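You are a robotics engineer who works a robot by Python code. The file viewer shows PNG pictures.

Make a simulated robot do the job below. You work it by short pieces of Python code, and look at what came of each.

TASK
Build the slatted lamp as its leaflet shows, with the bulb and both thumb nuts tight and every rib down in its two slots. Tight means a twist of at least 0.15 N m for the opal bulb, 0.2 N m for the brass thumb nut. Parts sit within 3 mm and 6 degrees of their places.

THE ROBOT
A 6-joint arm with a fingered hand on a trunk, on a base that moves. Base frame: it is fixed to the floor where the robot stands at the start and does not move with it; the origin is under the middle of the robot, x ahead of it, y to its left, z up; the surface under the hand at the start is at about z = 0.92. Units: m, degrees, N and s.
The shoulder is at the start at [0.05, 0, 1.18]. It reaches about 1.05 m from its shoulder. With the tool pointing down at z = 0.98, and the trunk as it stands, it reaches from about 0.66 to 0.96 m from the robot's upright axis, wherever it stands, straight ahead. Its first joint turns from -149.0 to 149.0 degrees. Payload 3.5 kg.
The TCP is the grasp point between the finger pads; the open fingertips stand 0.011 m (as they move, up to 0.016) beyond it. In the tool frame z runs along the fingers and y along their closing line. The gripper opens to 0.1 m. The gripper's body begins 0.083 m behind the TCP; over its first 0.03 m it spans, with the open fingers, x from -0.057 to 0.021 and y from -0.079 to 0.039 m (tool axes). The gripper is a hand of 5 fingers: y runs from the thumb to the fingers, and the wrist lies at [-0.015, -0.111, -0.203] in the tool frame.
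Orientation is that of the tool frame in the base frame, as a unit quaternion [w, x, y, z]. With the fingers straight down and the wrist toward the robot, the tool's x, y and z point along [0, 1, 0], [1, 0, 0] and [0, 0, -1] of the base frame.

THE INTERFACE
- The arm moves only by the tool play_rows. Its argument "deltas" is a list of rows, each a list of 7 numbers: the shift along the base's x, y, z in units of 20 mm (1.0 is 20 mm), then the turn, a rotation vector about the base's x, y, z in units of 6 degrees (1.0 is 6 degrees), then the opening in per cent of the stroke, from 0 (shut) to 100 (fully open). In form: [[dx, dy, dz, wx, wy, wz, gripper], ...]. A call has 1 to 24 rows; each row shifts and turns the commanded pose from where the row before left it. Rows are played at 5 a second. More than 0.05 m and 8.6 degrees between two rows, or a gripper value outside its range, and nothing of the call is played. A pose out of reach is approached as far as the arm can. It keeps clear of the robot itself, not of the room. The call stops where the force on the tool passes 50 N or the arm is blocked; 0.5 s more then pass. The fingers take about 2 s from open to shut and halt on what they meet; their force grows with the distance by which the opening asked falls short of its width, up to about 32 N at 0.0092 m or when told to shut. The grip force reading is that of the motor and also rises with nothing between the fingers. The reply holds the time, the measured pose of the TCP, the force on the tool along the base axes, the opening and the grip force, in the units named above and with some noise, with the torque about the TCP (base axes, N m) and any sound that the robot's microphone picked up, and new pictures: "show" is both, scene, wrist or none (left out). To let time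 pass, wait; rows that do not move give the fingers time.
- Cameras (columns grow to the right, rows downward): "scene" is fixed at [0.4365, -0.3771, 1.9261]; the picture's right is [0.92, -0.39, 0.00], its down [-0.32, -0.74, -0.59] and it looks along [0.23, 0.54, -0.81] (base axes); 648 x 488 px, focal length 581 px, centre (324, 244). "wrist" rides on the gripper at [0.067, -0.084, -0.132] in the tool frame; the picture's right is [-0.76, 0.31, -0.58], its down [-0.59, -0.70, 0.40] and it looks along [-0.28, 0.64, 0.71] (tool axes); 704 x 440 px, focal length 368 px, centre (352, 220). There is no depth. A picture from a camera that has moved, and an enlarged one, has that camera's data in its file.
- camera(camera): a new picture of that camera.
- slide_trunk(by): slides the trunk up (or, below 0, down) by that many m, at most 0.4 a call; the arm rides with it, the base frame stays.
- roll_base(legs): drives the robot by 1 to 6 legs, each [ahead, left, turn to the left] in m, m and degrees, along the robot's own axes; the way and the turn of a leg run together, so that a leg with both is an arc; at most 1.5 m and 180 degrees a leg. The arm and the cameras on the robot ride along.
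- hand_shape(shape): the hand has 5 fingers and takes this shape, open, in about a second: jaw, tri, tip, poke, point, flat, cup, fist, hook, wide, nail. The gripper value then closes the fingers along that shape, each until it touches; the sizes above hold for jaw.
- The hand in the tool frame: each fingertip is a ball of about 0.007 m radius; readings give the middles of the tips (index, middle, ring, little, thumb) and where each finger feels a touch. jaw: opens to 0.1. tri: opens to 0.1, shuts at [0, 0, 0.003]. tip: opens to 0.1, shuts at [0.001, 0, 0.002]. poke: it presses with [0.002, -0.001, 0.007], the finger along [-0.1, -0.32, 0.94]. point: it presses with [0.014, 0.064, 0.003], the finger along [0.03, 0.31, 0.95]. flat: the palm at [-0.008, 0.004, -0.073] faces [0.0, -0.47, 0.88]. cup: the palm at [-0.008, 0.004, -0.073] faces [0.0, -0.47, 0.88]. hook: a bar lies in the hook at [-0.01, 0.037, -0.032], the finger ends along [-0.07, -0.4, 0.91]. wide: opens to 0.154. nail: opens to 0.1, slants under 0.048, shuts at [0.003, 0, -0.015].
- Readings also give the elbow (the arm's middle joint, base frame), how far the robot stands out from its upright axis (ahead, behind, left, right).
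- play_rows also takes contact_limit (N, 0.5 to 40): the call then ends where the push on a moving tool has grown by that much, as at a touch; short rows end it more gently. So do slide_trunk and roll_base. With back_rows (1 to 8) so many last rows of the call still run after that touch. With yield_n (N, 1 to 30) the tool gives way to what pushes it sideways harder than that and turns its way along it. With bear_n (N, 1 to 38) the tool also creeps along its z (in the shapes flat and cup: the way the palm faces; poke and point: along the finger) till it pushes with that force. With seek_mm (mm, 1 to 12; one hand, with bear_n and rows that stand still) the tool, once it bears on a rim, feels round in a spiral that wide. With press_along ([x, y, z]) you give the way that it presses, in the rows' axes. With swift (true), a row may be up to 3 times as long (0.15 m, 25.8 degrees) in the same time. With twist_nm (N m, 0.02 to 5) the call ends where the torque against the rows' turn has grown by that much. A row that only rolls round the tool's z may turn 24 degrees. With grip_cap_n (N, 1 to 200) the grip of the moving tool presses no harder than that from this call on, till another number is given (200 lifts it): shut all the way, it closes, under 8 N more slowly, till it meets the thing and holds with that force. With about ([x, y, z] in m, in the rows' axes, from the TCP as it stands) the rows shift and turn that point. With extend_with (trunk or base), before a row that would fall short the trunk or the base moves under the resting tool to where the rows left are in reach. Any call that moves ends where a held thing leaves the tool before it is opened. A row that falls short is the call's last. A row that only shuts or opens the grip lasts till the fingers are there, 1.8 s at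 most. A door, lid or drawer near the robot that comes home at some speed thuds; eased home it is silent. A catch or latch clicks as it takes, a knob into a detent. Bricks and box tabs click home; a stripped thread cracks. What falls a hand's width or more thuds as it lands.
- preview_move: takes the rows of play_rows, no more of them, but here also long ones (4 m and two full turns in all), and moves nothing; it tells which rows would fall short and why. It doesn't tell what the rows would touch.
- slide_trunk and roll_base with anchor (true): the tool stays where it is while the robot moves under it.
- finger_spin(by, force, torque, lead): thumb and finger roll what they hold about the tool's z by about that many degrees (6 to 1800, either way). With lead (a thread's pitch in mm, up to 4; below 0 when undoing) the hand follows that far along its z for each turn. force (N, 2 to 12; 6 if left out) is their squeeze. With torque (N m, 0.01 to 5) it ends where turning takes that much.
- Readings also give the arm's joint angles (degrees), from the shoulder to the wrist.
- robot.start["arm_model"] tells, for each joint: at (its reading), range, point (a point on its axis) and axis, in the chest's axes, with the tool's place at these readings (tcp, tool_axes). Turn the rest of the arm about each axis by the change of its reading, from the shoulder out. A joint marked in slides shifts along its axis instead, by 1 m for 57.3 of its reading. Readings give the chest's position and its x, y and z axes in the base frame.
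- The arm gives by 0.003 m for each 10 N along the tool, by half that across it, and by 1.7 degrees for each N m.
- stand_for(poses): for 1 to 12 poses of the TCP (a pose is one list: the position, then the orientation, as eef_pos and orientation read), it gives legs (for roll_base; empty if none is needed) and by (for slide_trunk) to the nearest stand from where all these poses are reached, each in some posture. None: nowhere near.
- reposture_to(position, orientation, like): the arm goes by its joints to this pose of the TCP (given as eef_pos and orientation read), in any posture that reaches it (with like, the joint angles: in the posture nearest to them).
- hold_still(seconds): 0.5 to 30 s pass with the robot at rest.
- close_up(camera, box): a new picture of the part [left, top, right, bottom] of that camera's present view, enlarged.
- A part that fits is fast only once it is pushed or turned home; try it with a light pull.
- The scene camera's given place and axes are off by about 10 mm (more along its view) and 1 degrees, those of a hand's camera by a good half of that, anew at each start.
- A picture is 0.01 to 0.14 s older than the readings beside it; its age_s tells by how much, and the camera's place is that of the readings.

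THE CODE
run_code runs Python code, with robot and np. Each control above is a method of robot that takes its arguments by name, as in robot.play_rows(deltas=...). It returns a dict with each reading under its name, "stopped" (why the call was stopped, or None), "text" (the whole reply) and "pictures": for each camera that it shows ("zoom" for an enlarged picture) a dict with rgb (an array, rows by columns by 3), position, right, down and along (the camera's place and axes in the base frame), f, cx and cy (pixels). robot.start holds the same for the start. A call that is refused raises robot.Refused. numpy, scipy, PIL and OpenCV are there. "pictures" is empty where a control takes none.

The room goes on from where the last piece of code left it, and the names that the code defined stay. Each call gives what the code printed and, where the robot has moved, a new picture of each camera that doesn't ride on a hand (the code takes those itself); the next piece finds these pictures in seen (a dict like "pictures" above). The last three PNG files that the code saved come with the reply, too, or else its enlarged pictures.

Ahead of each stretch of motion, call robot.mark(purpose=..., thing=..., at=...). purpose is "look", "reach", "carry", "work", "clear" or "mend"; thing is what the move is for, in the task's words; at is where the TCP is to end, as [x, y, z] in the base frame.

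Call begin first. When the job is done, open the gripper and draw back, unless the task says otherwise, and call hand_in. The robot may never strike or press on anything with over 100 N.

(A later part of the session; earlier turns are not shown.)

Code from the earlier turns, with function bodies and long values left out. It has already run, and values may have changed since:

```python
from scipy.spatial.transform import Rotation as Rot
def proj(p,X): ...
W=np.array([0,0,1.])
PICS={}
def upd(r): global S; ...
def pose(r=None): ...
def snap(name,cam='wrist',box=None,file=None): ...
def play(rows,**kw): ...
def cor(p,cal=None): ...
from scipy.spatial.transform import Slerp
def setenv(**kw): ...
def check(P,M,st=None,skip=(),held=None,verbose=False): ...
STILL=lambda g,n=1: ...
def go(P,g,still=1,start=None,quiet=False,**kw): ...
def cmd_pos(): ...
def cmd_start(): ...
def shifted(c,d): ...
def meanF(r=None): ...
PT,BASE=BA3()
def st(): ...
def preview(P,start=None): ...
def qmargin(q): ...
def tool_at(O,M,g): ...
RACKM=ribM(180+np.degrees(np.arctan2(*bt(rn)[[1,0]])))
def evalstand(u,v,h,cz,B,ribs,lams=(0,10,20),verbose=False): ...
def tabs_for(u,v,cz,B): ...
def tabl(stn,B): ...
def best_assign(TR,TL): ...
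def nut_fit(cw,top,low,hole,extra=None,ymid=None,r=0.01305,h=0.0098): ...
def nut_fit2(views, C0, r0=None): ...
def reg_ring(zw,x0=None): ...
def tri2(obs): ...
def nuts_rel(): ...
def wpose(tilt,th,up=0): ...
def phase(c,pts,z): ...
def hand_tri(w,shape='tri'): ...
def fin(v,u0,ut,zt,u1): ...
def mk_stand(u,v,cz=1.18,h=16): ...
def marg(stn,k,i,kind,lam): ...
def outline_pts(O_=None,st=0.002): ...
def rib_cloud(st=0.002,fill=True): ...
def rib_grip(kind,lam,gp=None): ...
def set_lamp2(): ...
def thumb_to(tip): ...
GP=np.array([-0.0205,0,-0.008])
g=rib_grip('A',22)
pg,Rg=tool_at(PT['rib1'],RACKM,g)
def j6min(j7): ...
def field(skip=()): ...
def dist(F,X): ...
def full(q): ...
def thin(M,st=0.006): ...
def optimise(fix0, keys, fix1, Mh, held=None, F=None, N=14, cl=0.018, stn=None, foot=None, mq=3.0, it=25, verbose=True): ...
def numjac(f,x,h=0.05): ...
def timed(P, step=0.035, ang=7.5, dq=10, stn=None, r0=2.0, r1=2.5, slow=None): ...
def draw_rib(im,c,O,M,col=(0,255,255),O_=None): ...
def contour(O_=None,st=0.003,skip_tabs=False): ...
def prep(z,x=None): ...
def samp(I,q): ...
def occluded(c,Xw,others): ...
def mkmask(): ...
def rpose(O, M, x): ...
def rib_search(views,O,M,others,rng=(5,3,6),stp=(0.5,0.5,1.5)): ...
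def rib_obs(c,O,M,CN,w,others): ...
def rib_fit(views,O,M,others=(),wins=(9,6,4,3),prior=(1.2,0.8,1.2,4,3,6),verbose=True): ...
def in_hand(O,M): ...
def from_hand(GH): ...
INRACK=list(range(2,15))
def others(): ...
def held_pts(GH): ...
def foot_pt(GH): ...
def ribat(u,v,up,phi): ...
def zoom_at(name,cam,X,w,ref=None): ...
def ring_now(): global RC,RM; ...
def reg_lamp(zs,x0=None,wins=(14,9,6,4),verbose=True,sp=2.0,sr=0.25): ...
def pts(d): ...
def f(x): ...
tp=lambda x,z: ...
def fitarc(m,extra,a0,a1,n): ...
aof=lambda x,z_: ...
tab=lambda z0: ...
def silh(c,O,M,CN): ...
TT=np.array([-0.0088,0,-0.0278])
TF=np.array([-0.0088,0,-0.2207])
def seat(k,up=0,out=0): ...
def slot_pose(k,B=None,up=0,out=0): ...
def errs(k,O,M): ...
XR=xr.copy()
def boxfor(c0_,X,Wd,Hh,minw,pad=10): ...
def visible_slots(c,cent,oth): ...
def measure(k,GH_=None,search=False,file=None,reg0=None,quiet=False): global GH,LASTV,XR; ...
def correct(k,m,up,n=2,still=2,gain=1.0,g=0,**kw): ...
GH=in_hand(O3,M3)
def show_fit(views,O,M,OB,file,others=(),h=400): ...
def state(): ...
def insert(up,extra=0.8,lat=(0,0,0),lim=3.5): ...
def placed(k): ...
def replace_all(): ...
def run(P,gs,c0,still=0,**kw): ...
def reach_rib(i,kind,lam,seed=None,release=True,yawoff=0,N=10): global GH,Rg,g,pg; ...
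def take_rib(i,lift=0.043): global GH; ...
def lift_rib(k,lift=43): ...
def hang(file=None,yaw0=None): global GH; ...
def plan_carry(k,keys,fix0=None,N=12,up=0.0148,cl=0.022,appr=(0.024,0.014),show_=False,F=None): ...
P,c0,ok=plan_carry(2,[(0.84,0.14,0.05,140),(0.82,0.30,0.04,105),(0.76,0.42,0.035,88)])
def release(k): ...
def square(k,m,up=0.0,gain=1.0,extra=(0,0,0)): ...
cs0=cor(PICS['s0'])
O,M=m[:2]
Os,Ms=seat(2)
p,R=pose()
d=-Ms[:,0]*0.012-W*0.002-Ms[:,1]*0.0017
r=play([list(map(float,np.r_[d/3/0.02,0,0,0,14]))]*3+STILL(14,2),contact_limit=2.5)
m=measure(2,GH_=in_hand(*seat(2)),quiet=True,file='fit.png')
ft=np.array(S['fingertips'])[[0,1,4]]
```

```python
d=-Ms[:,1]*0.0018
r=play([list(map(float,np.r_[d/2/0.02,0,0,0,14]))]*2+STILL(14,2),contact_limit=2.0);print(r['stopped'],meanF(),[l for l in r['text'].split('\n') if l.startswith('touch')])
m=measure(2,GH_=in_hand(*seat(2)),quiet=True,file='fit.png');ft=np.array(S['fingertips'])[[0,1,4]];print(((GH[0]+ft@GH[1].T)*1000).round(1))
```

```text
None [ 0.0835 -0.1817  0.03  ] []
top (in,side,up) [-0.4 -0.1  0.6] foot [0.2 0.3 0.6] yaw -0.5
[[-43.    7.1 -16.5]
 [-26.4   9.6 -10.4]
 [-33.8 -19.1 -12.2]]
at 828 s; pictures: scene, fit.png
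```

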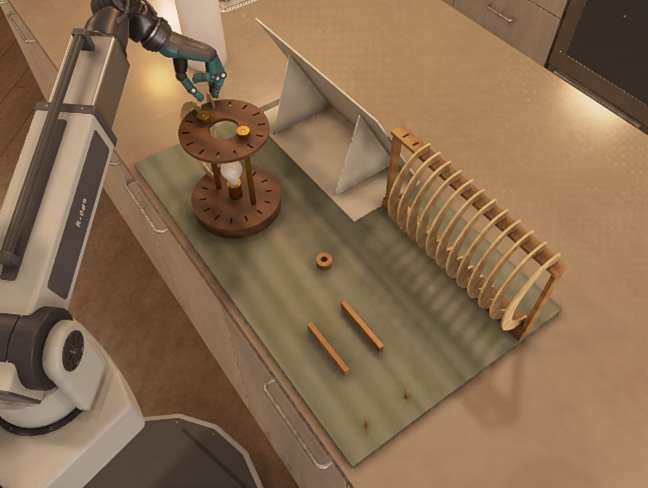

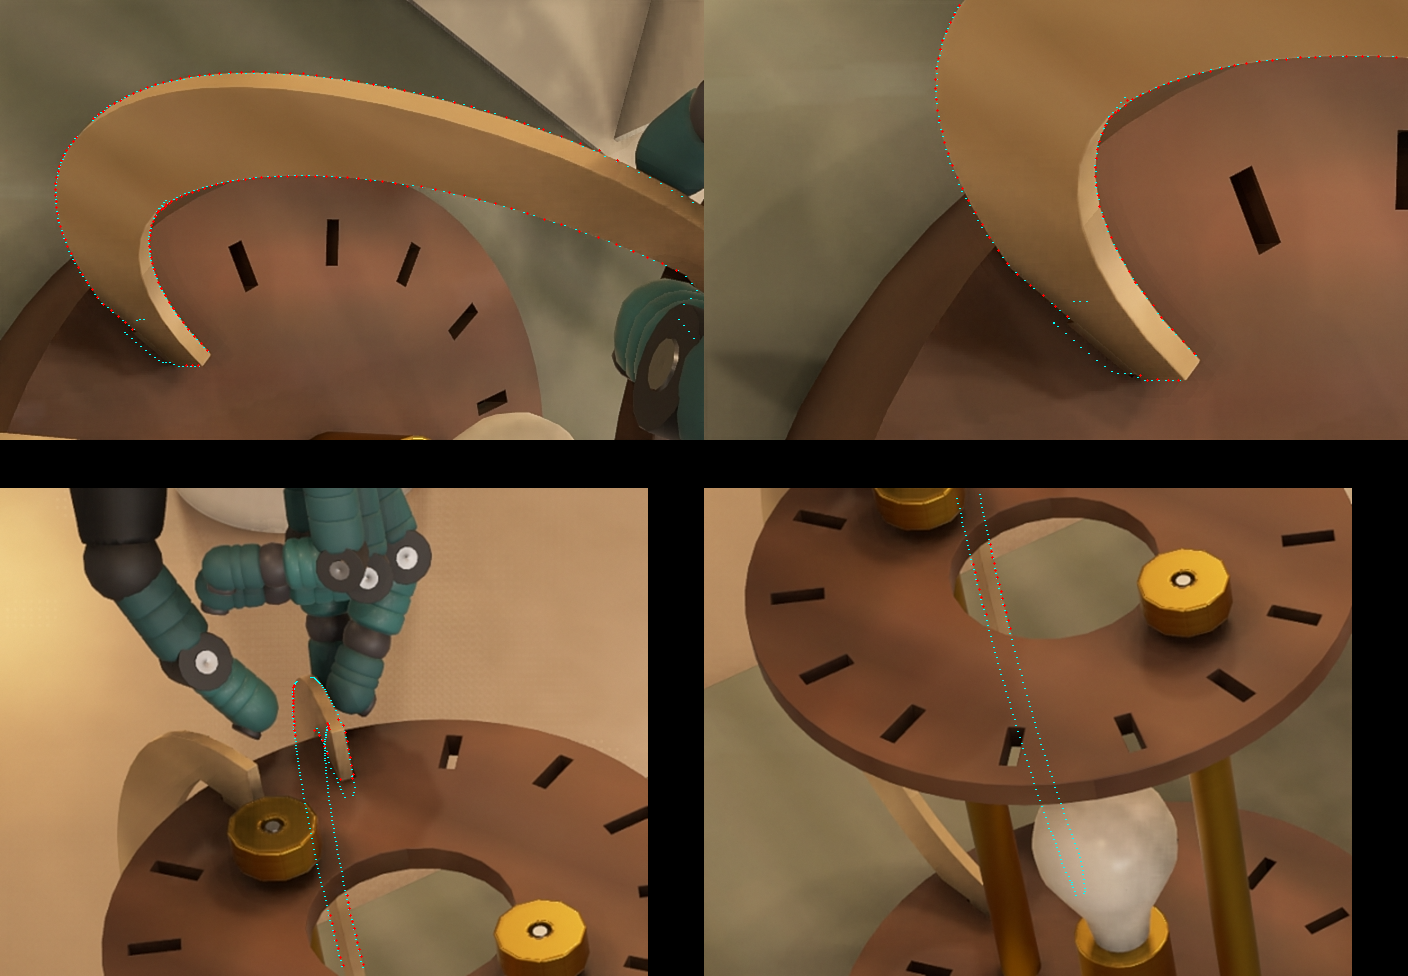

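```python
placed(2)
def reach_rib(i,kind,lam,seed=None,release=True,yawoff=0,N=10,side=(0,0,0),dry=False):
    global pg,Rg,g,GH
    g=rib_grip(kind,lam);pg,Rg=tool_at(PT[f'rib{i}']-W*0.0005,RACKM,g);F=field();c0=cmd_start();p,R=c0
    back=(W*0.6-R[:,2]*0.4);back/=np.linalg.norm(back);side=np.array(side)
    fix0=[c0,(p+back*0.012+side,R),(p+back*0.028+side,R)];y=Rg[:,1]*0.001
    if seed is None: seed=[((p+pg)/2+W*0.07,Slerp([0,1],Rot.from_matrix([R,Rg]))(0.5).as_matrix())]
    Pw,Q,cst=optimise(fix0,seed,[(pg-Rg[:,2]*0.038+y,Rg),(pg-Rg[:,2]*0.016+y,Rg)],hand_tri(0.014),F=F,N=N,cl=0.024,verbose=False)
    P=timed(Pw,step=0.04,ang=8,dq=11);Qs,Cl=check(P[2:-2],hand_tri(0.014));mm=min(qmargin(q) for q in Qs);print('cost',round(cst,1),'margin',round(mm,1),'rows',len(P),'clear',[int(c[0]*1000) for c in Cl])
    t=preview(P[:24],c0)['text']
    if dry: print(t[:200]);return P
    assert min(c[0] for c in Cl)>0.005
    assert 'every row' in t,t
    if release:
        robot.mark(purpose='clear',thing='rib',at=list(map(float,fix0[-1][0])));r=play(STILL(14,1));ft=np.array(S['fingertips']);print('open',ft[[0,1,4],1]*1000)
        if min(ft[0,1],ft[1,1],-ft[4,1])<0.0105: r=play(STILL(14,2));ft=np.array(S['fingertips']);print('open',ft[[0,1,4],1]*1000)
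    robot.mark(purpose='reach',thing='rib',at=list(map(float,pg)))
    r=go(P,[14]*5+[9.5]*(len(P)-5),still=1,start=c0);print('tips y',np.array(S['fingertips'])[[0,1,4],1]*1000);return r
r=reach_rib(3,'A',20,release=False,side=Ms[:,1]*0.003)
cw=cor(snap('_w'));uv=proj(cw,pg)
z1=robot.close_up(camera='wrist',box=[int(uv[0]-130),int(uv[1]-90),int(uv[0]+126),int(uv[1]+70)])
uv=proj(cs0,pg);z2=robot.close_up(camera='scene',box=[int(uv[0]-48),int(uv[1]-40),int(uv[0]+48),int(uv[1]+32)])
```

```text
n 13 qmin [-28.  106.4   5.9 -34.8 -93.8 -98.4] qmax [ 25.2 113.7  12.3  38.9 -79.4  28.7] dq 11.0 clear (0.0251, 'leaflet', 'f02') at 10
cost 13.3 margin 2.2 rows 17 clear [29, 46, 52, 55, 62, 75, 62, 50, 39, 29, 25, 32, 32]
t 832.5 stop None at [0.9393 0.0848 1.1823] err mm [ 1.  -0.5  0.2] deg [-0.13  0.09  0.08] F [-0.4 -0.1  0.6] w 0.0124 gf 0.0
tips y [ 11.9  12.6 -11.7]
at 833 s; pictures: scene, 1388_zoom.png, 1389_zoom.png
```

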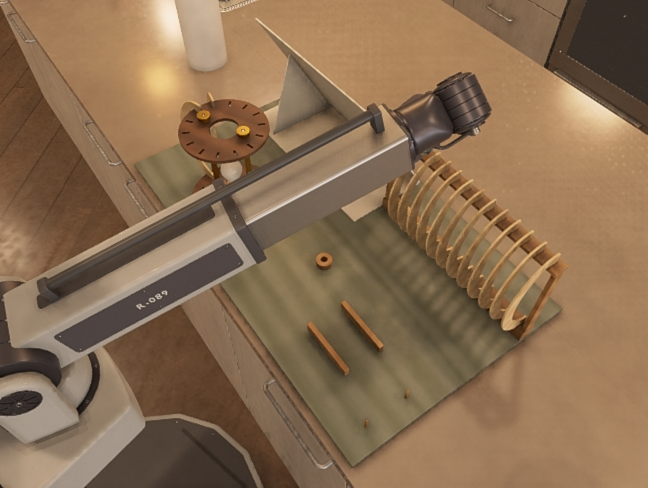

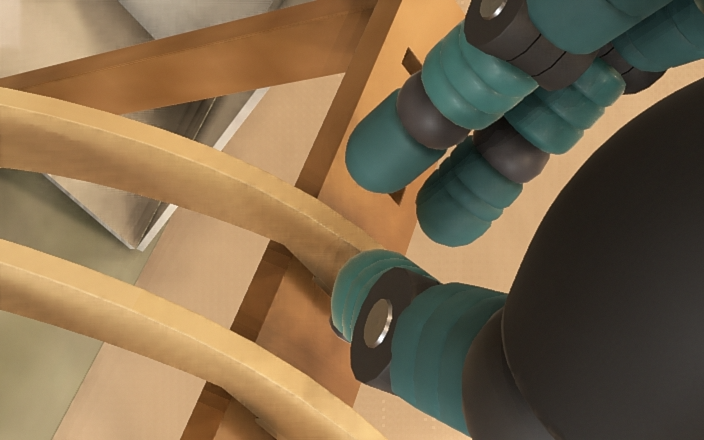

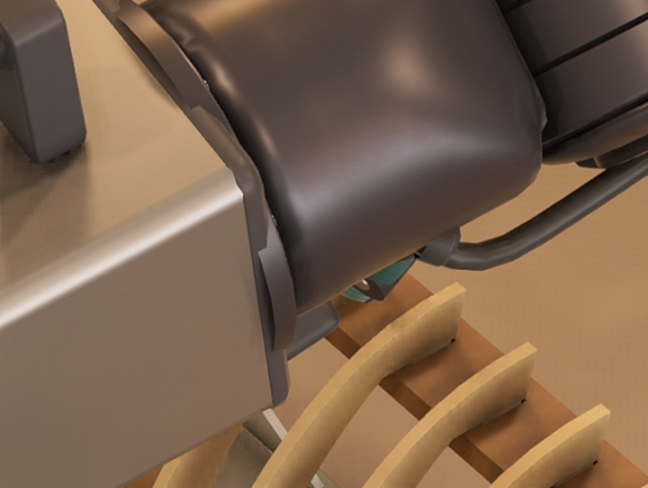

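```python
def aim_rib(i,file=None):
    O,M=PT[f'rib{i}'],RACKM;cw=cor(snap('_w'));e=outline_pts(st=0.004);Xr=O+np.c_[e[:,0],0*e[:,0],e[:,1]]@M.T
    oth=[(PT[f'rib{j}'],RACKM) for j in INRACK if j!=i]
    vw=prep(snap('_w1',box=boxfor(cw,Xr[e[:,1]>-0.12],704,440,200,25)))
    O2,M2,OB=rib_fit([vw],O,M,oth,wins=(14,9,6,4),prior=(0.8,3,0.5,0.5,0.5,1.0),verbose=False);d=M.T@(O2+M2@GP-O-M@GP)*1000;print('rib seen at',d.round(1),'n',len(OB[0][0]))
    if file: show_fit([vw],O2,M2,OB,file)
    return d
d=aim_rib(3,'fit.png')
```

```text
rib seen at [-0.3 -0.   0. ] n 136
at 833 s; pictures: fit.png
```

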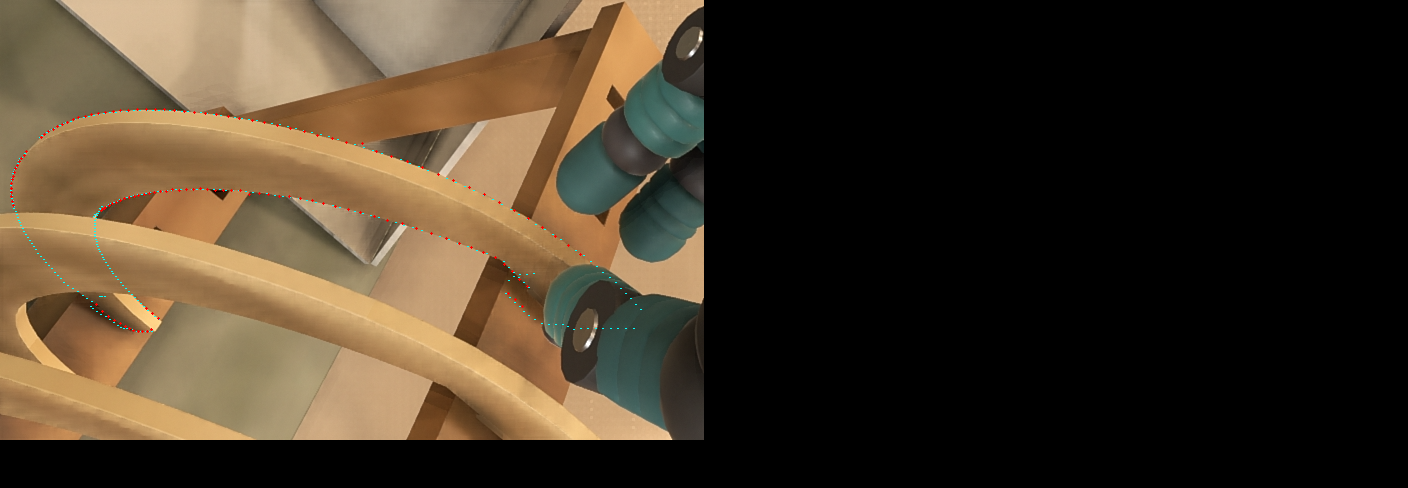

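```python
take_rib(3);lift_rib(1);hang('fit.png')
P,c0,ok=plan_carry(1,[(0.84,0.14,0.05,140),(0.83,0.28,0.04,95),(0.79,0.40,0.035,62)],show_=True);print(ok,len(P))
```

```text
t 835.0 None at [0.9444 0.0857 1.1667] F [ 0.1 -0.2  0.3] T [ 0.    0.   -0.02] w 0.005 gf 0.1 []
Traceback (most recent call last):
  File "code267", line 1, in <module>
    take_rib(3);lift_rib(1);hang('fit.png')
    ~~~~~~~~^^^
  File "code243", line 31, in take_rib
    r=play([list(map(float,np.r_[-y/0.02,0,0,0,0]))]+STILL(0,3),grip_cap_n=8);st();assert r['grip_force']>5
                                                                                          ^^^^^^^^^^^^^^^^^
AssertionError
at 835 s; pictures: scene
```

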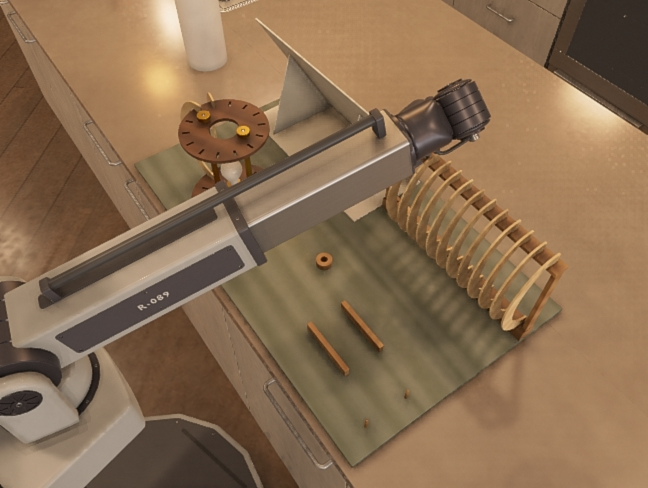

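```python
print(S['text'])
r=upd(robot.camera(camera='wrist')) if False else robot.camera(camera='wrist');print(r['text'][:600])
cw=cor(snap('_w'));uv=proj(cw,pg)
z1=robot.close_up(camera='wrist',box=[int(uv[0]-100),int(uv[1]-70),int(uv[0]+92),int(uv[1]+50)])
```

```text
time: 835.0
eef_pos: [0.905, 0.2833, 1.1667]
orientation: [0.172, -0.109, 0.979, 0.018]
contact_force: [0.1, 0.3, -0.1]
mean force: [0.09, -0.17, 0.31]
ft_torque: [0.0, 0.0, -0.02]
width: 0.005
grip_force: 0.1
shape: tri
fingertips: [[0.0084, 0.0108, 0.0036], [-0.0092, 0.0071, 0.0039], [-0.0222, -0.0171, -0.0408], [-0.0335, -0.0166, -0.0487], [-0.0003, -0.01, 0.0036]]
joint angles: [25.3, 102.5, 0.0, 13.0, 39.7, -90.3, -102.1]
elbow: [0.7774, 0.1567, 1.341]
joints allow a turn about the tool's z of: [230.0, -50.0]
trunk travel left (down, up): [-0.705, 0.005]
robot x, y, heading: [0.1431, 0.1042, 28.2]
stands out: [0.799, 0.339, 0.31, 0.357]
chest position: [0.1415, 0.1064, 1.2095]
chest axes: [[0.8828, 0.4698, 0.0005], [-0.4698, 0.8828, -0.0001], [-0.0005, -0.0002, 1.0]]
stops so far: 2, the hardest at 62 N
taken
at 835 s; pictures: 1401_zoom.png
```

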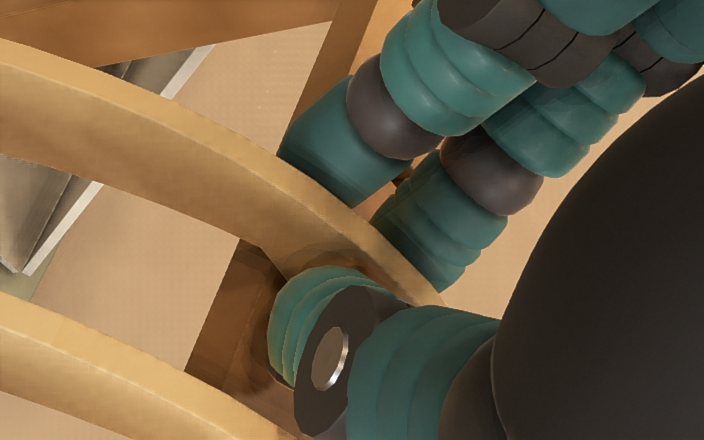

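```python
r=play(STILL(0,3),grip_cap_n=8);st();print(np.array(S['fingertips'])[[0,1,4]]*1000,[l for l in r['text'].split('\n') if l.startswith('touch')])
```

```text
t 836.1 None at [0.9445 0.0858 1.1667] F [ 0.  -0.2  0.2] T [-0.02 -0.02  0.01] w 0.0016 gf 7.7 ['touch: [[0.0086, 0.0006, 0.0019], [-0.0088, 0.0017, 0.0036], -, -, [-0.0006, -0.0029, 0.0025]]']
[[ 8.7  5.6  1.8]
 [-9.1  7.4  4.3]
 [-0.3 -8.   2.2]] ['touch: [[0.0086, 0.0006, 0.0019], [-0.0088, 0.0017, 0.0036], -, -, [-0.0006, -0.0029, 0.0025]]']
at 836 s; pictures: scene
```

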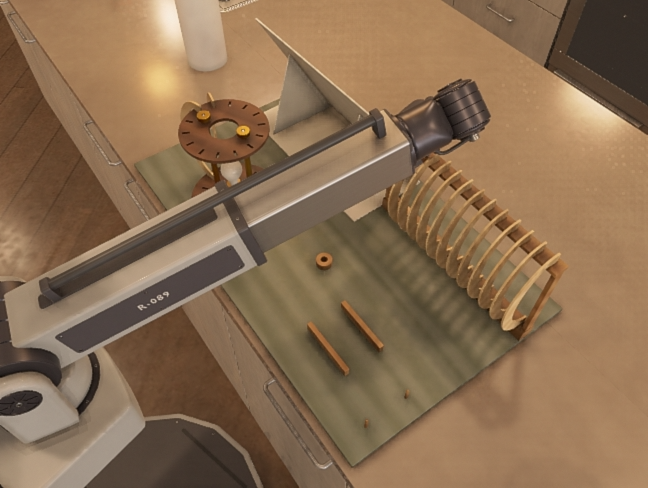

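```python
def take_rib(i,off=(0,0,0)):
    global GH
    ft=np.array(S['fingertips'])[[0,1,4],1]*1000;assert min(ft[0],ft[1],-ft[2])>10.3 and -ft[2]<14.5,ft
    c0=cmd_start();y=Rg[:,1]*0.001;off=RACKM@np.array(off)/1000
    r=go([(pg+off-Rg[:,2]*h+y,Rg) for h in (0.012,0.007,0.002,0)],9.5,still=1,start=((c0[0]+pose()[0])/2,c0[1]),contact_limit=4,quiet=True)
    assert not r['stopped']
    r=play([list(map(float,np.r_[-y/0.02,0,0,0,0]))]+STILL(0,4),grip_cap_n=8)
    for _ in range(2):
        if r['grip_force']<6: r=play(STILL(0,2))
    st();assert r['grip_force']>5;print(np.array(S['fingertips'])[[0,1,4],1]*1000)
    took(i)
def took(i):
    global GH
    GH=in_hand(PT[f'rib{i}']-W*0.0005,RACKM);INRACK.remove(i);setenv(**{f'rib{i}':None})
took(3);lift_rib(1);hang('fit.png')
P,c0,ok=plan_carry(1,[(0.84,0.14,0.05,140),(0.83,0.28,0.04,95),(0.79,0.40,0.035,62)],show_=True);print(ok,len(P))
```

```text
t 838.2 None at [0.9431 0.0838 1.2106] F [0.  0.  0.2] T [0.04 0.03 0.  ] w 0.0024 gf 8.5 ['touch: [[0.0094, 0.0014, 0.0026], [-0.0091, 0.0011, 0.0046], -, -, [-0.0003, -0.0031, 0.0027]]']
rib fit n [138] med 0.34 x [ 1.05 -0.57  1.01 -0.06  0.51 -0.86]
hangs [-1.  -1.  -0.6] [72.7 -1.  -1.5 -6. ]
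n 23 qmin [ -28.1  104.3    4.3  -43.4 -110.1  -99.9] qmax [ 25.9 111.9  13.2  39.9 -71.8  61.7] dq 10.3 clear (0.0038, 'ring', 'held') at 22
cost 12.2 margins [3, 2, 2, 5, 6, 7, 13, 18, 17, 17, 18, 19, 22, 24, 27, 27, 22, 17, 12, 8, 5, 5, 5]
clear [19, 19, 19, 30, 42, 40, 40, 43, 45, 47, 41, 29, 22, 22, 23, 26, 30, 36, 37, 29, 13, 5, 3]
every row is in reach

[0.9574 0.0825 1.219 ] phi 180 foot [0.9525 0.0788 0.9969]
[0.9064 0.0842 1.2262] phi 177 foot [0.9054 0.0799 1.0041]
[0.8793 0.1115 1.2271] phi 163 foot [0.8858 0.1042 1.0051]
[0.864  0.1418 1.2263] phi 149 foot [0.8636 0.1374 1.0042]
[0.8515 0.1765 1.225 ] phi 135 foot [0.843  0.1796 1.003 ]
[0.8388 0.2155 1.2239] phi 122 foot [0.8246 0.2276 1.0025]
[0.8233 0.2603 1.2236] phi 108 foot [0.8064 0.2803 1.003 ]
[0.8031 0.3094 1.2246] phi 93 foot [0.7865 0.3331 1.0043]
[0.7803 0.355  1.2246] phi 79 foot [0.7678 0.3778 1.0039]
[0.7559 0.3949 1.22  ] phi 64 foot [0.7522 0.4119 0.9985]
[0.7302 0.4201 1.1966] phi 52 foot [0.7359 0.4278 0.9747]
[0.7211 0.4096 1.1866] phi 52 foot [0.7271 0.417  0.9646]
True 23
at 838 s; pictures: scene, fit.png
```

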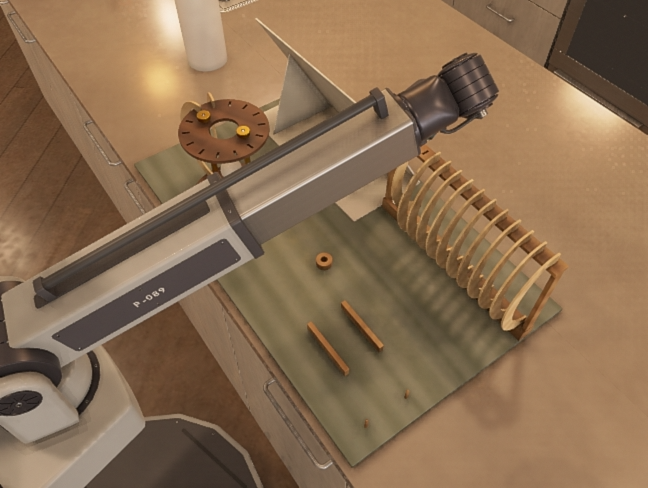

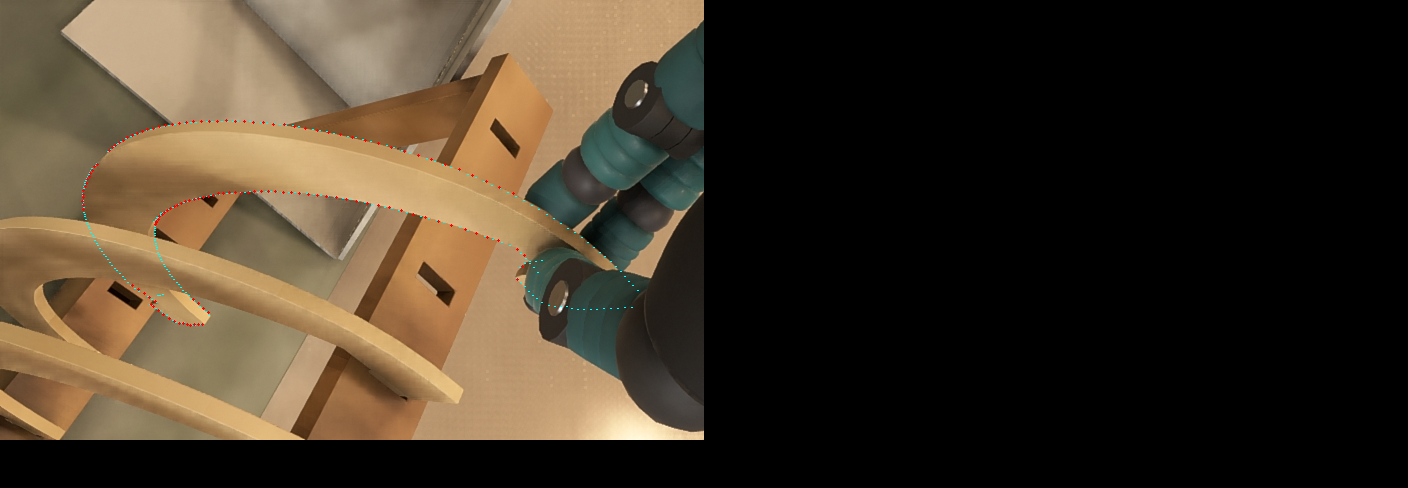

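```python
LOGT=[]
def logm(m,tag=''):
    p,R=pose();LOGT.append(dict(t=S['time'],tag=tag,q=np.array(S['joint angles']),p=p,R=R,cmd=cmd_pos(),pr=m[5],Rr=m[1]@GH[1],top=m[2],foot=m[3],yaw=m[4],xr=XR.copy()))
go(P,0,still=2,start=c0)
m=measure(1,search=dict(rng=(2,1.5,6)),file='fit.png');logm(m,'arrive')
```

```text
t 844.2 stop None at [0.7361 0.4266 1.1781] err mm [-0.1  1.  -1.9] deg [-0.08  0.17  0.14] F [ 0.7 -1.   0.6] w 0.0002 gf 7.7
reg n [(0, 50), (5, 20), (6, 10)] shift [1.04 1.3  0.71] rot [-0.08  0.06  0.09] med 0.4
search [99.1  2.   0.   3. ]
rib fit n [173, 95, 29, 24] med 0.45 x [ 0.14  1.19  0.05  0.02 -0.06  1.14]
top (in,side,up) [-2.9  2.2 13.6] foot [-2.   8.7 13.7] yaw 4.4
at 844 s; pictures: scene, fit.png
```

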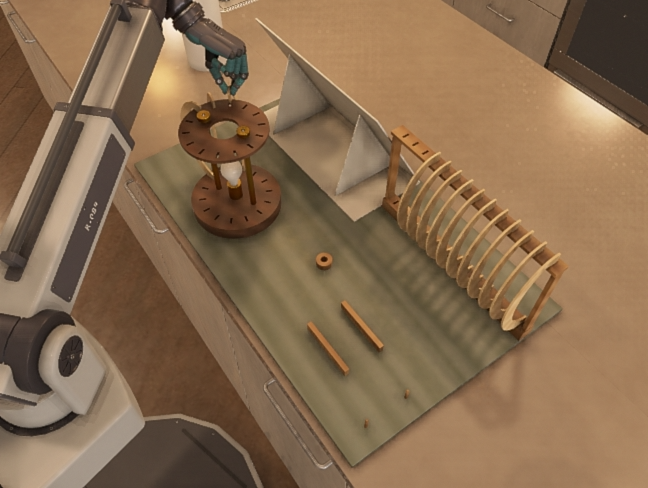

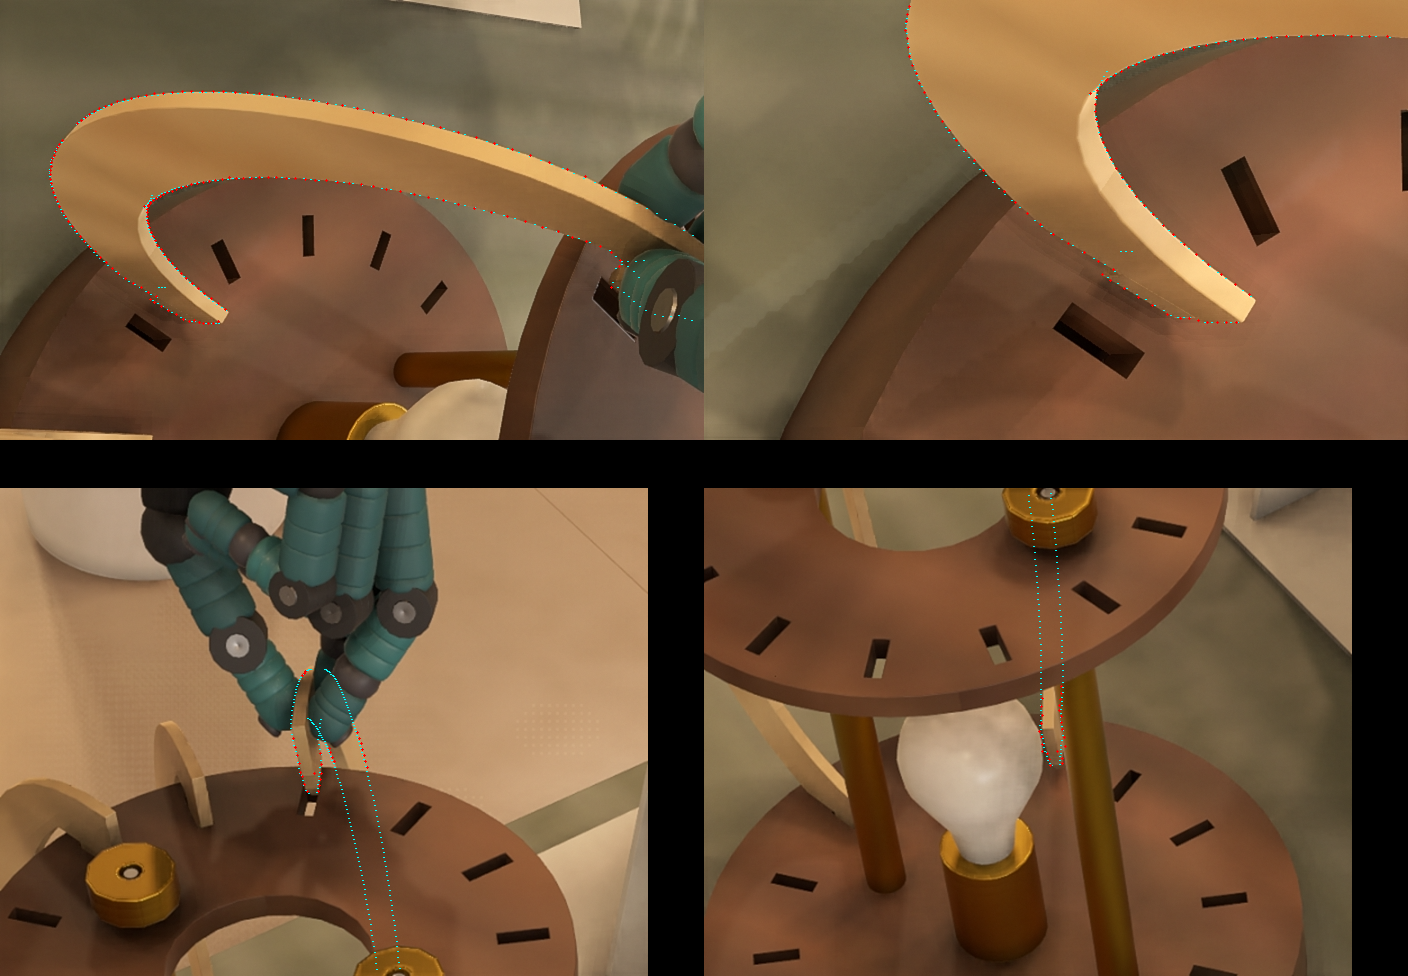

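```python
correct(1,m,0.0122,n=2)
m=measure(1,search=dict(rng=(1,1,3)),quiet=True,file='fit.png');logm(m,'c1');print(S['joint angles'],np.array(S['fingertips'])[[0,1,4],1]*1000)
```

```text
moved [-2.2 -2.  -1.3] [ 1.46  1.32 -4.38]  gf 8.1 t 845.1
search [120.6   0.    0.    1.5]
top (in,side,up) [-0.4 -0.1 11.9] foot [ 0.1 -0.3 11.9] yaw -0.1
[-27.0, 104.4, 0.0, 11.2, -41.1, -112.6, 64.6] [ 6.  6. -9.]
at 845 s; pictures: scene, fit.png
```

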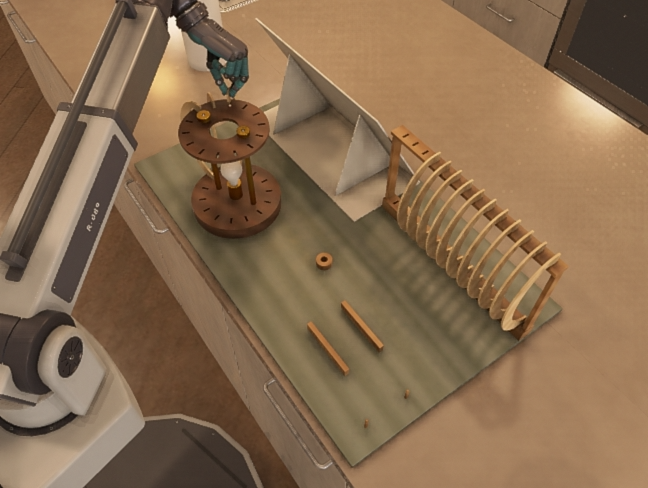

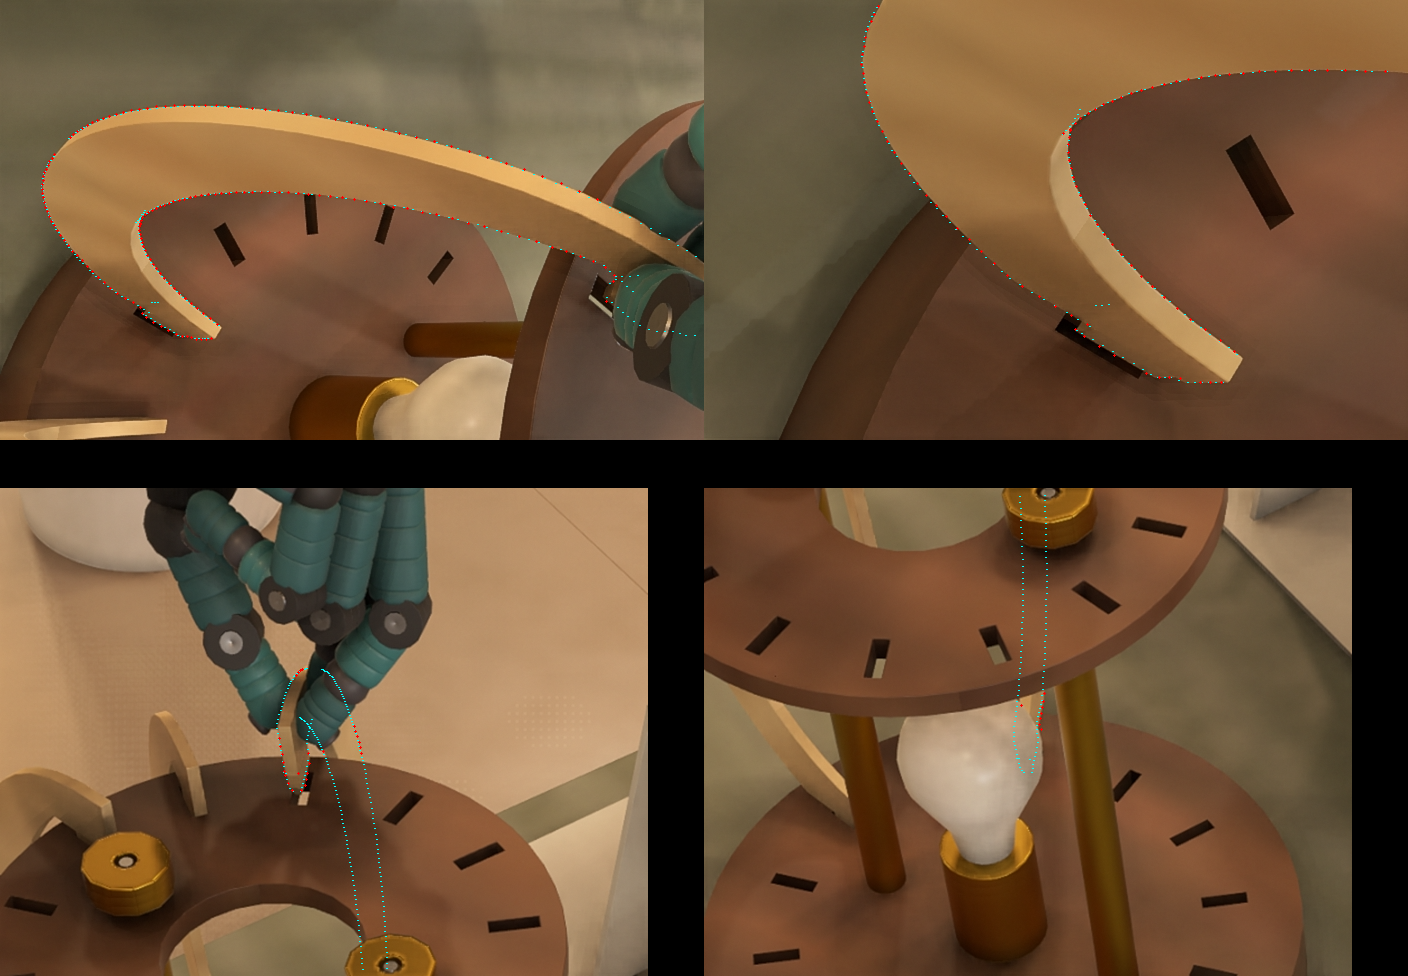

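```python
from PIL import Image,ImageDraw
def tabview(k,m,file='tab.png'):
    O,M=m[:2];Os,Ms=seat(k);ims=[];cs0=cor(PICS['s0']);cw=shifted(cor(snap('_w')),XR)
    for cam,c0_,T,hw in (('scene',cs0,TT,16),('wrist',cw,TT,40),('scene',cs0,TF,16),('wrist',cw,TF,24)):
        C=Os+Ms@(T+np.array([0,0,0.0096]));uv=proj(c0_,C);Wd,Hh=(648,488) if cam=='scene' else (704,440)
        if not(hw<uv[0]<Wd-hw and hw<uv[1]<Hh-hw): continue
        hh=hw*Hh/Wd;z=snap('_t',cam=cam,box=[int(uv[0]-hw),int(uv[1]-hh),int(uv[0]-hw)+2*hw,int(uv[1]-hh)+int(round(2*hh))]);c=cor(z) if cam=='scene' else shifted(cor(z),XR)
        im=Image.fromarray(np.asarray(z['rgb']));dr=ImageDraw.Draw(im)
        for pts,col in (([C+Ms@np.array([a*0.0073,b*0.0024,0]) for a,b in ((1,1),(1,-1),(-1,-1),(-1,1))],(0,255,0)),([O+M@(T+np.array([a*0.0055,b*0.001,0])) for a,b in ((1,1),(1,-1),(-1,-1),(-1,1))],(0,255,255))):
            for q in proj(c,np.array(pts)): dr.ellipse([q[0]-2,q[1]-2,q[0]+2,q[1]+2],fill=col)
        ims.append(im.resize((int(im.width*400/im.height),400)))
    out=Image.new('RGB',(1180,800))
    for j,im in enumerate(ims): out.paste(im,((j%2)*535,(j//2)*400))
    out.save(file)
tabview(1,m)
```

```text
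at 845 s; pictures: tab.png
```

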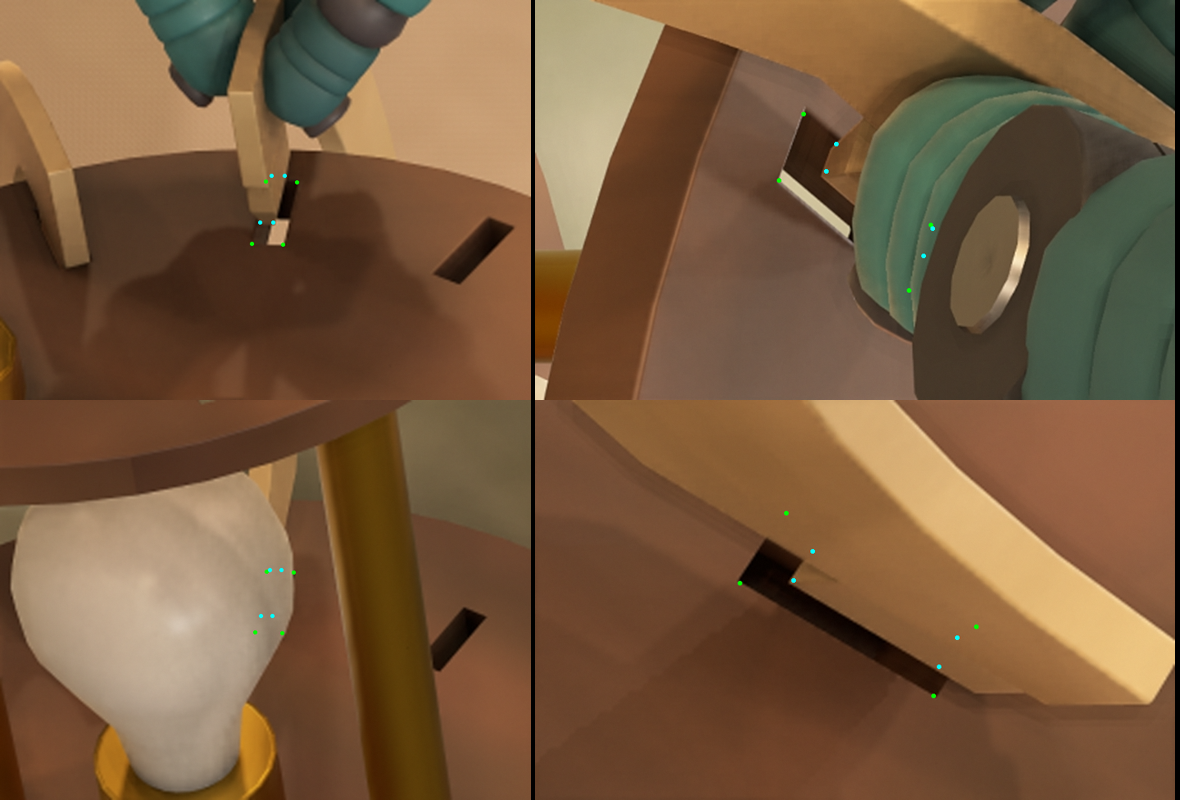

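```python
robot.mark(purpose='work',thing='rib',at=list(map(float,tool_at(*seat(1),GH)[0])))
r=insert(m[2][2],extra=0.8)
m=measure(1,quiet=True,file='fit.png');logm(m,'ins');print(S['joint angles'])
```

```text
insert full way F [0.4 0.2 1. ] gf 8.1 t 846.9 []
top (in,side,up) [0.3 0.3 0.9] foot [ 0.1 -0.4  0.9] yaw -0.1
[-27.0, 103.5, 0.0, 11.0, -40.8, -111.9, 65.1]
at 847 s; pictures: scene, fit.png
```

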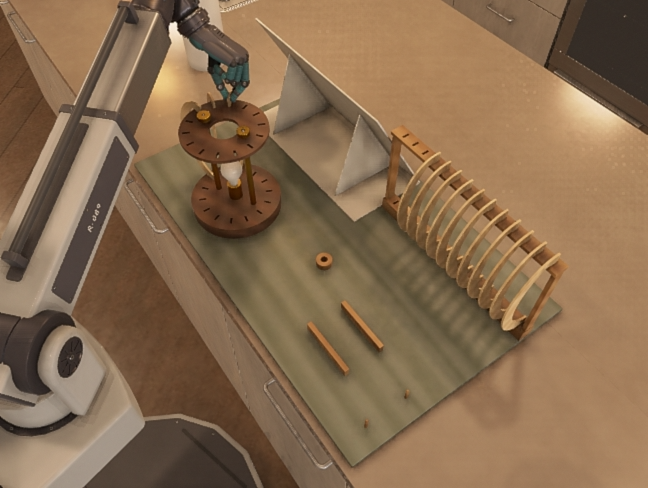

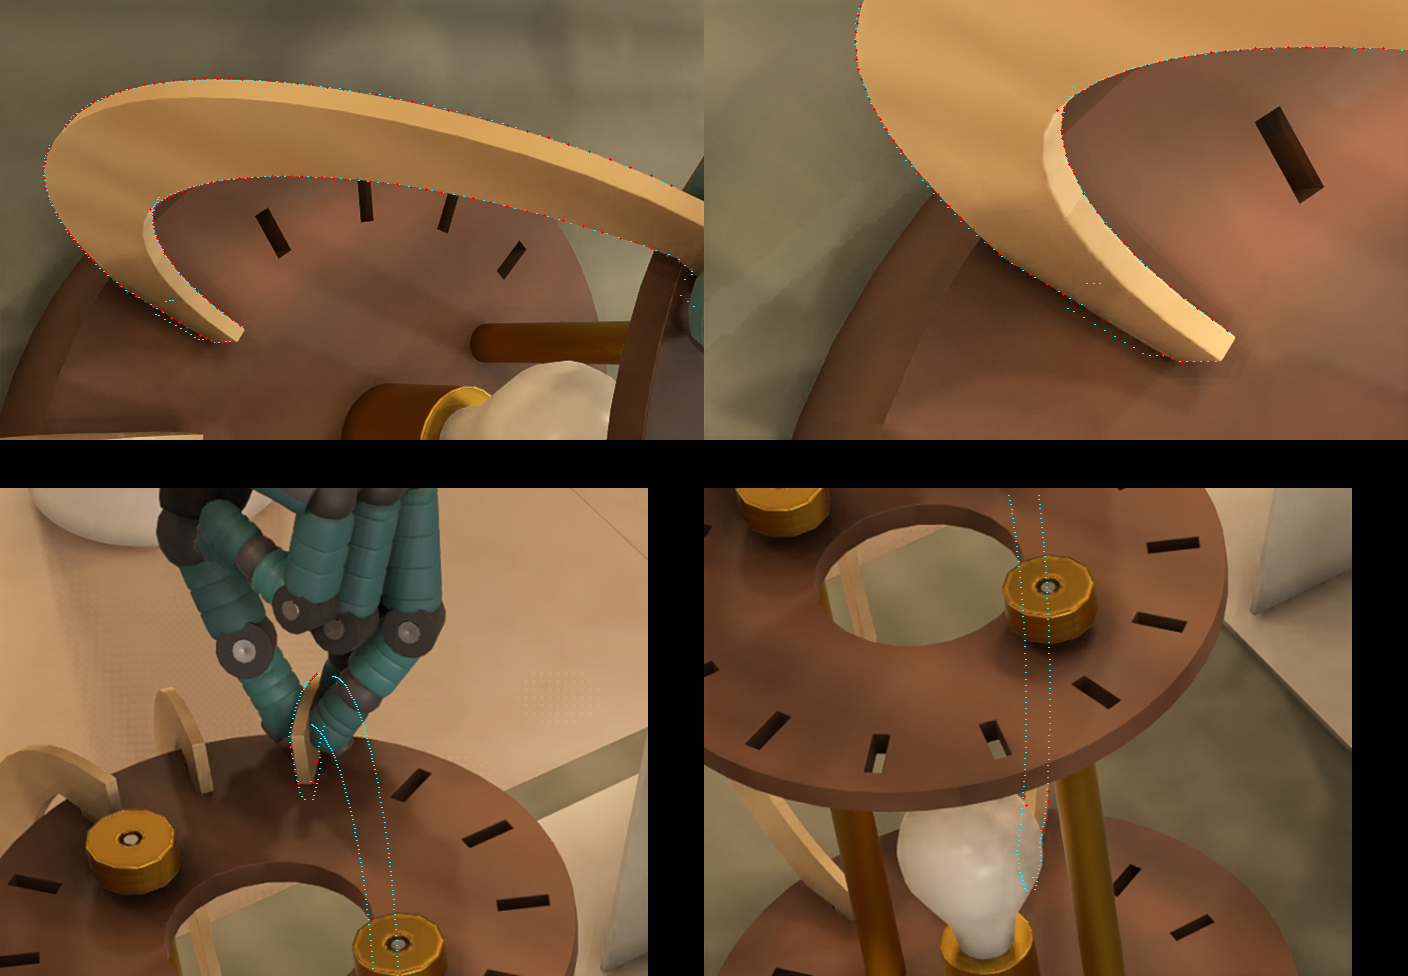

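```python
release(1);m=measure(1,quiet=True,file='fit.png');placed(1)
res=[]
for v in np.arange(-0.35,0.32,0.05):
  for u in (0.13,0.165):
    for cz in (1.209,1.15,1.09,1.03):
        stn=mk_stand(u,v,cz)
        for kind,i in (('A',4),('B',14)):
            for lam in range(-25,40,5):
                a,b=marg(stn,0,i,kind,lam);res.append((min(a,b),a,b,u,v,cz,kind,lam))
res.sort(reverse=True)
for r_ in res[:14]: print([round(x,2) if isinstance(x,float) else x for x in r_])
print('insert only A')
for r_ in sorted([r_ for r_ in res if r_[6]=='A' and r_[7] in (20,25)],key=lambda r_:-r_[2])[:10]: print([round(float(x),2) if isinstance(x,float) else x for x in r_])
```

```text
open [ 14.   14.1 -15. ]
top (in,side,up) [-0.6  0.4  0.9] foot [ 0.2 -0.3  0.9] yaw 0.1
[np.float64(1.13), np.float64(3.0), np.float64(1.13), 0.17, np.float64(-0.1), 1.21, 'B', -15]
[np.float64(0.81), np.float64(0.81), np.float64(1.96), 0.17, np.float64(-0.15), 1.21, 'B', -15]
[np.float64(0.08), np.float64(0.08), np.float64(2.57), 0.17, np.float64(0.3), 1.21, 'A', 15]
[np.float64(-0.39), np.float64(2.26), np.float64(-0.39), 0.17, np.float64(-0.05), 1.21, 'B', -15]
[np.float64(-0.46), np.float64(3.73), np.float64(-0.46), 0.17, np.float64(0.3), 1.21, 'A', 20]
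[np.float64(-0.65), np.float64(-0.65), np.float64(6.26), 0.17, np.float64(-0.1), 1.21, 'B', -20]
[np.float64(-0.87), np.float64(-0.87), np.float64(0.17), 0.17, np.float64(0.25), 1.21, 'A', 15]
[np.float64(-1.17), np.float64(1.95), np.float64(-1.17), 0.17, np.float64(-0.2), 1.21, 'B', -10]
[np.float64(-1.38), np.float64(-1.38), np.float64(4.51), 0.17, np.float64(-0.05), 1.21, 'B', -20]
[np.float64(-1.47), np.float64(-1.47), np.float64(2.8), 0.17, np.float64(-0.2), 1.21, 'B', -15]
[np.float64(-1.49), np.float64(1.72), np.float64(-1.49), 0.13, np.float64(0.25), 1.21, 'A', 20]
[np.float64(-1.51), np.float64(-0.25), np.float64(-1.51), 0.17, np.float64(-0.25), 1.21, 'B', -10]
[np.float64(-1.64), np.float64(-1.61), np.float64(-1.64), 0.13, np.float64(-0.2), 1.21, 'B', -10]
[np.float64(-1.95), np.float64(-1.95), np.float64(-0.49), 0.13, np.float64(0.2), 1.21, 'A', 15]
insert only A
[-3.13, -3.13, 0.9, 0.13, 0.3, 1.21, 'A', 20]
[-0.46, 3.73, -0.46, 0.17, 0.3, 1.21, 'A', 20]
[-1.49, 1.72, -1.49, 0.13, 0.25, 1.21, 'A', 20]
[-2.03, 0.54, -2.03, 0.13, 0.3, 1.21, 'A', 25]
[-6.85, -6.85, -2.51, 0.13, 0.3, 1.15, 'A', 20]
[-2.91, 7.69, -2.91, 0.17, 0.25, 1.21, 'A', 20]
[-3.34, 7.36, -3.34, 0.17, 0.3, 1.21, 'A', 25]
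[-3.66, 5.55, -3.66, 0.13, 0.2, 1.21, 'A', 20]
[-3.99, -0.12, -3.99, 0.17, 0.3, 1.15, 'A', 20]
[-4.48, 5.49, -4.48, 0.13, 0.25, 1.21, 'A', 25]
at 849 s; pictures: scene, fit.png
```

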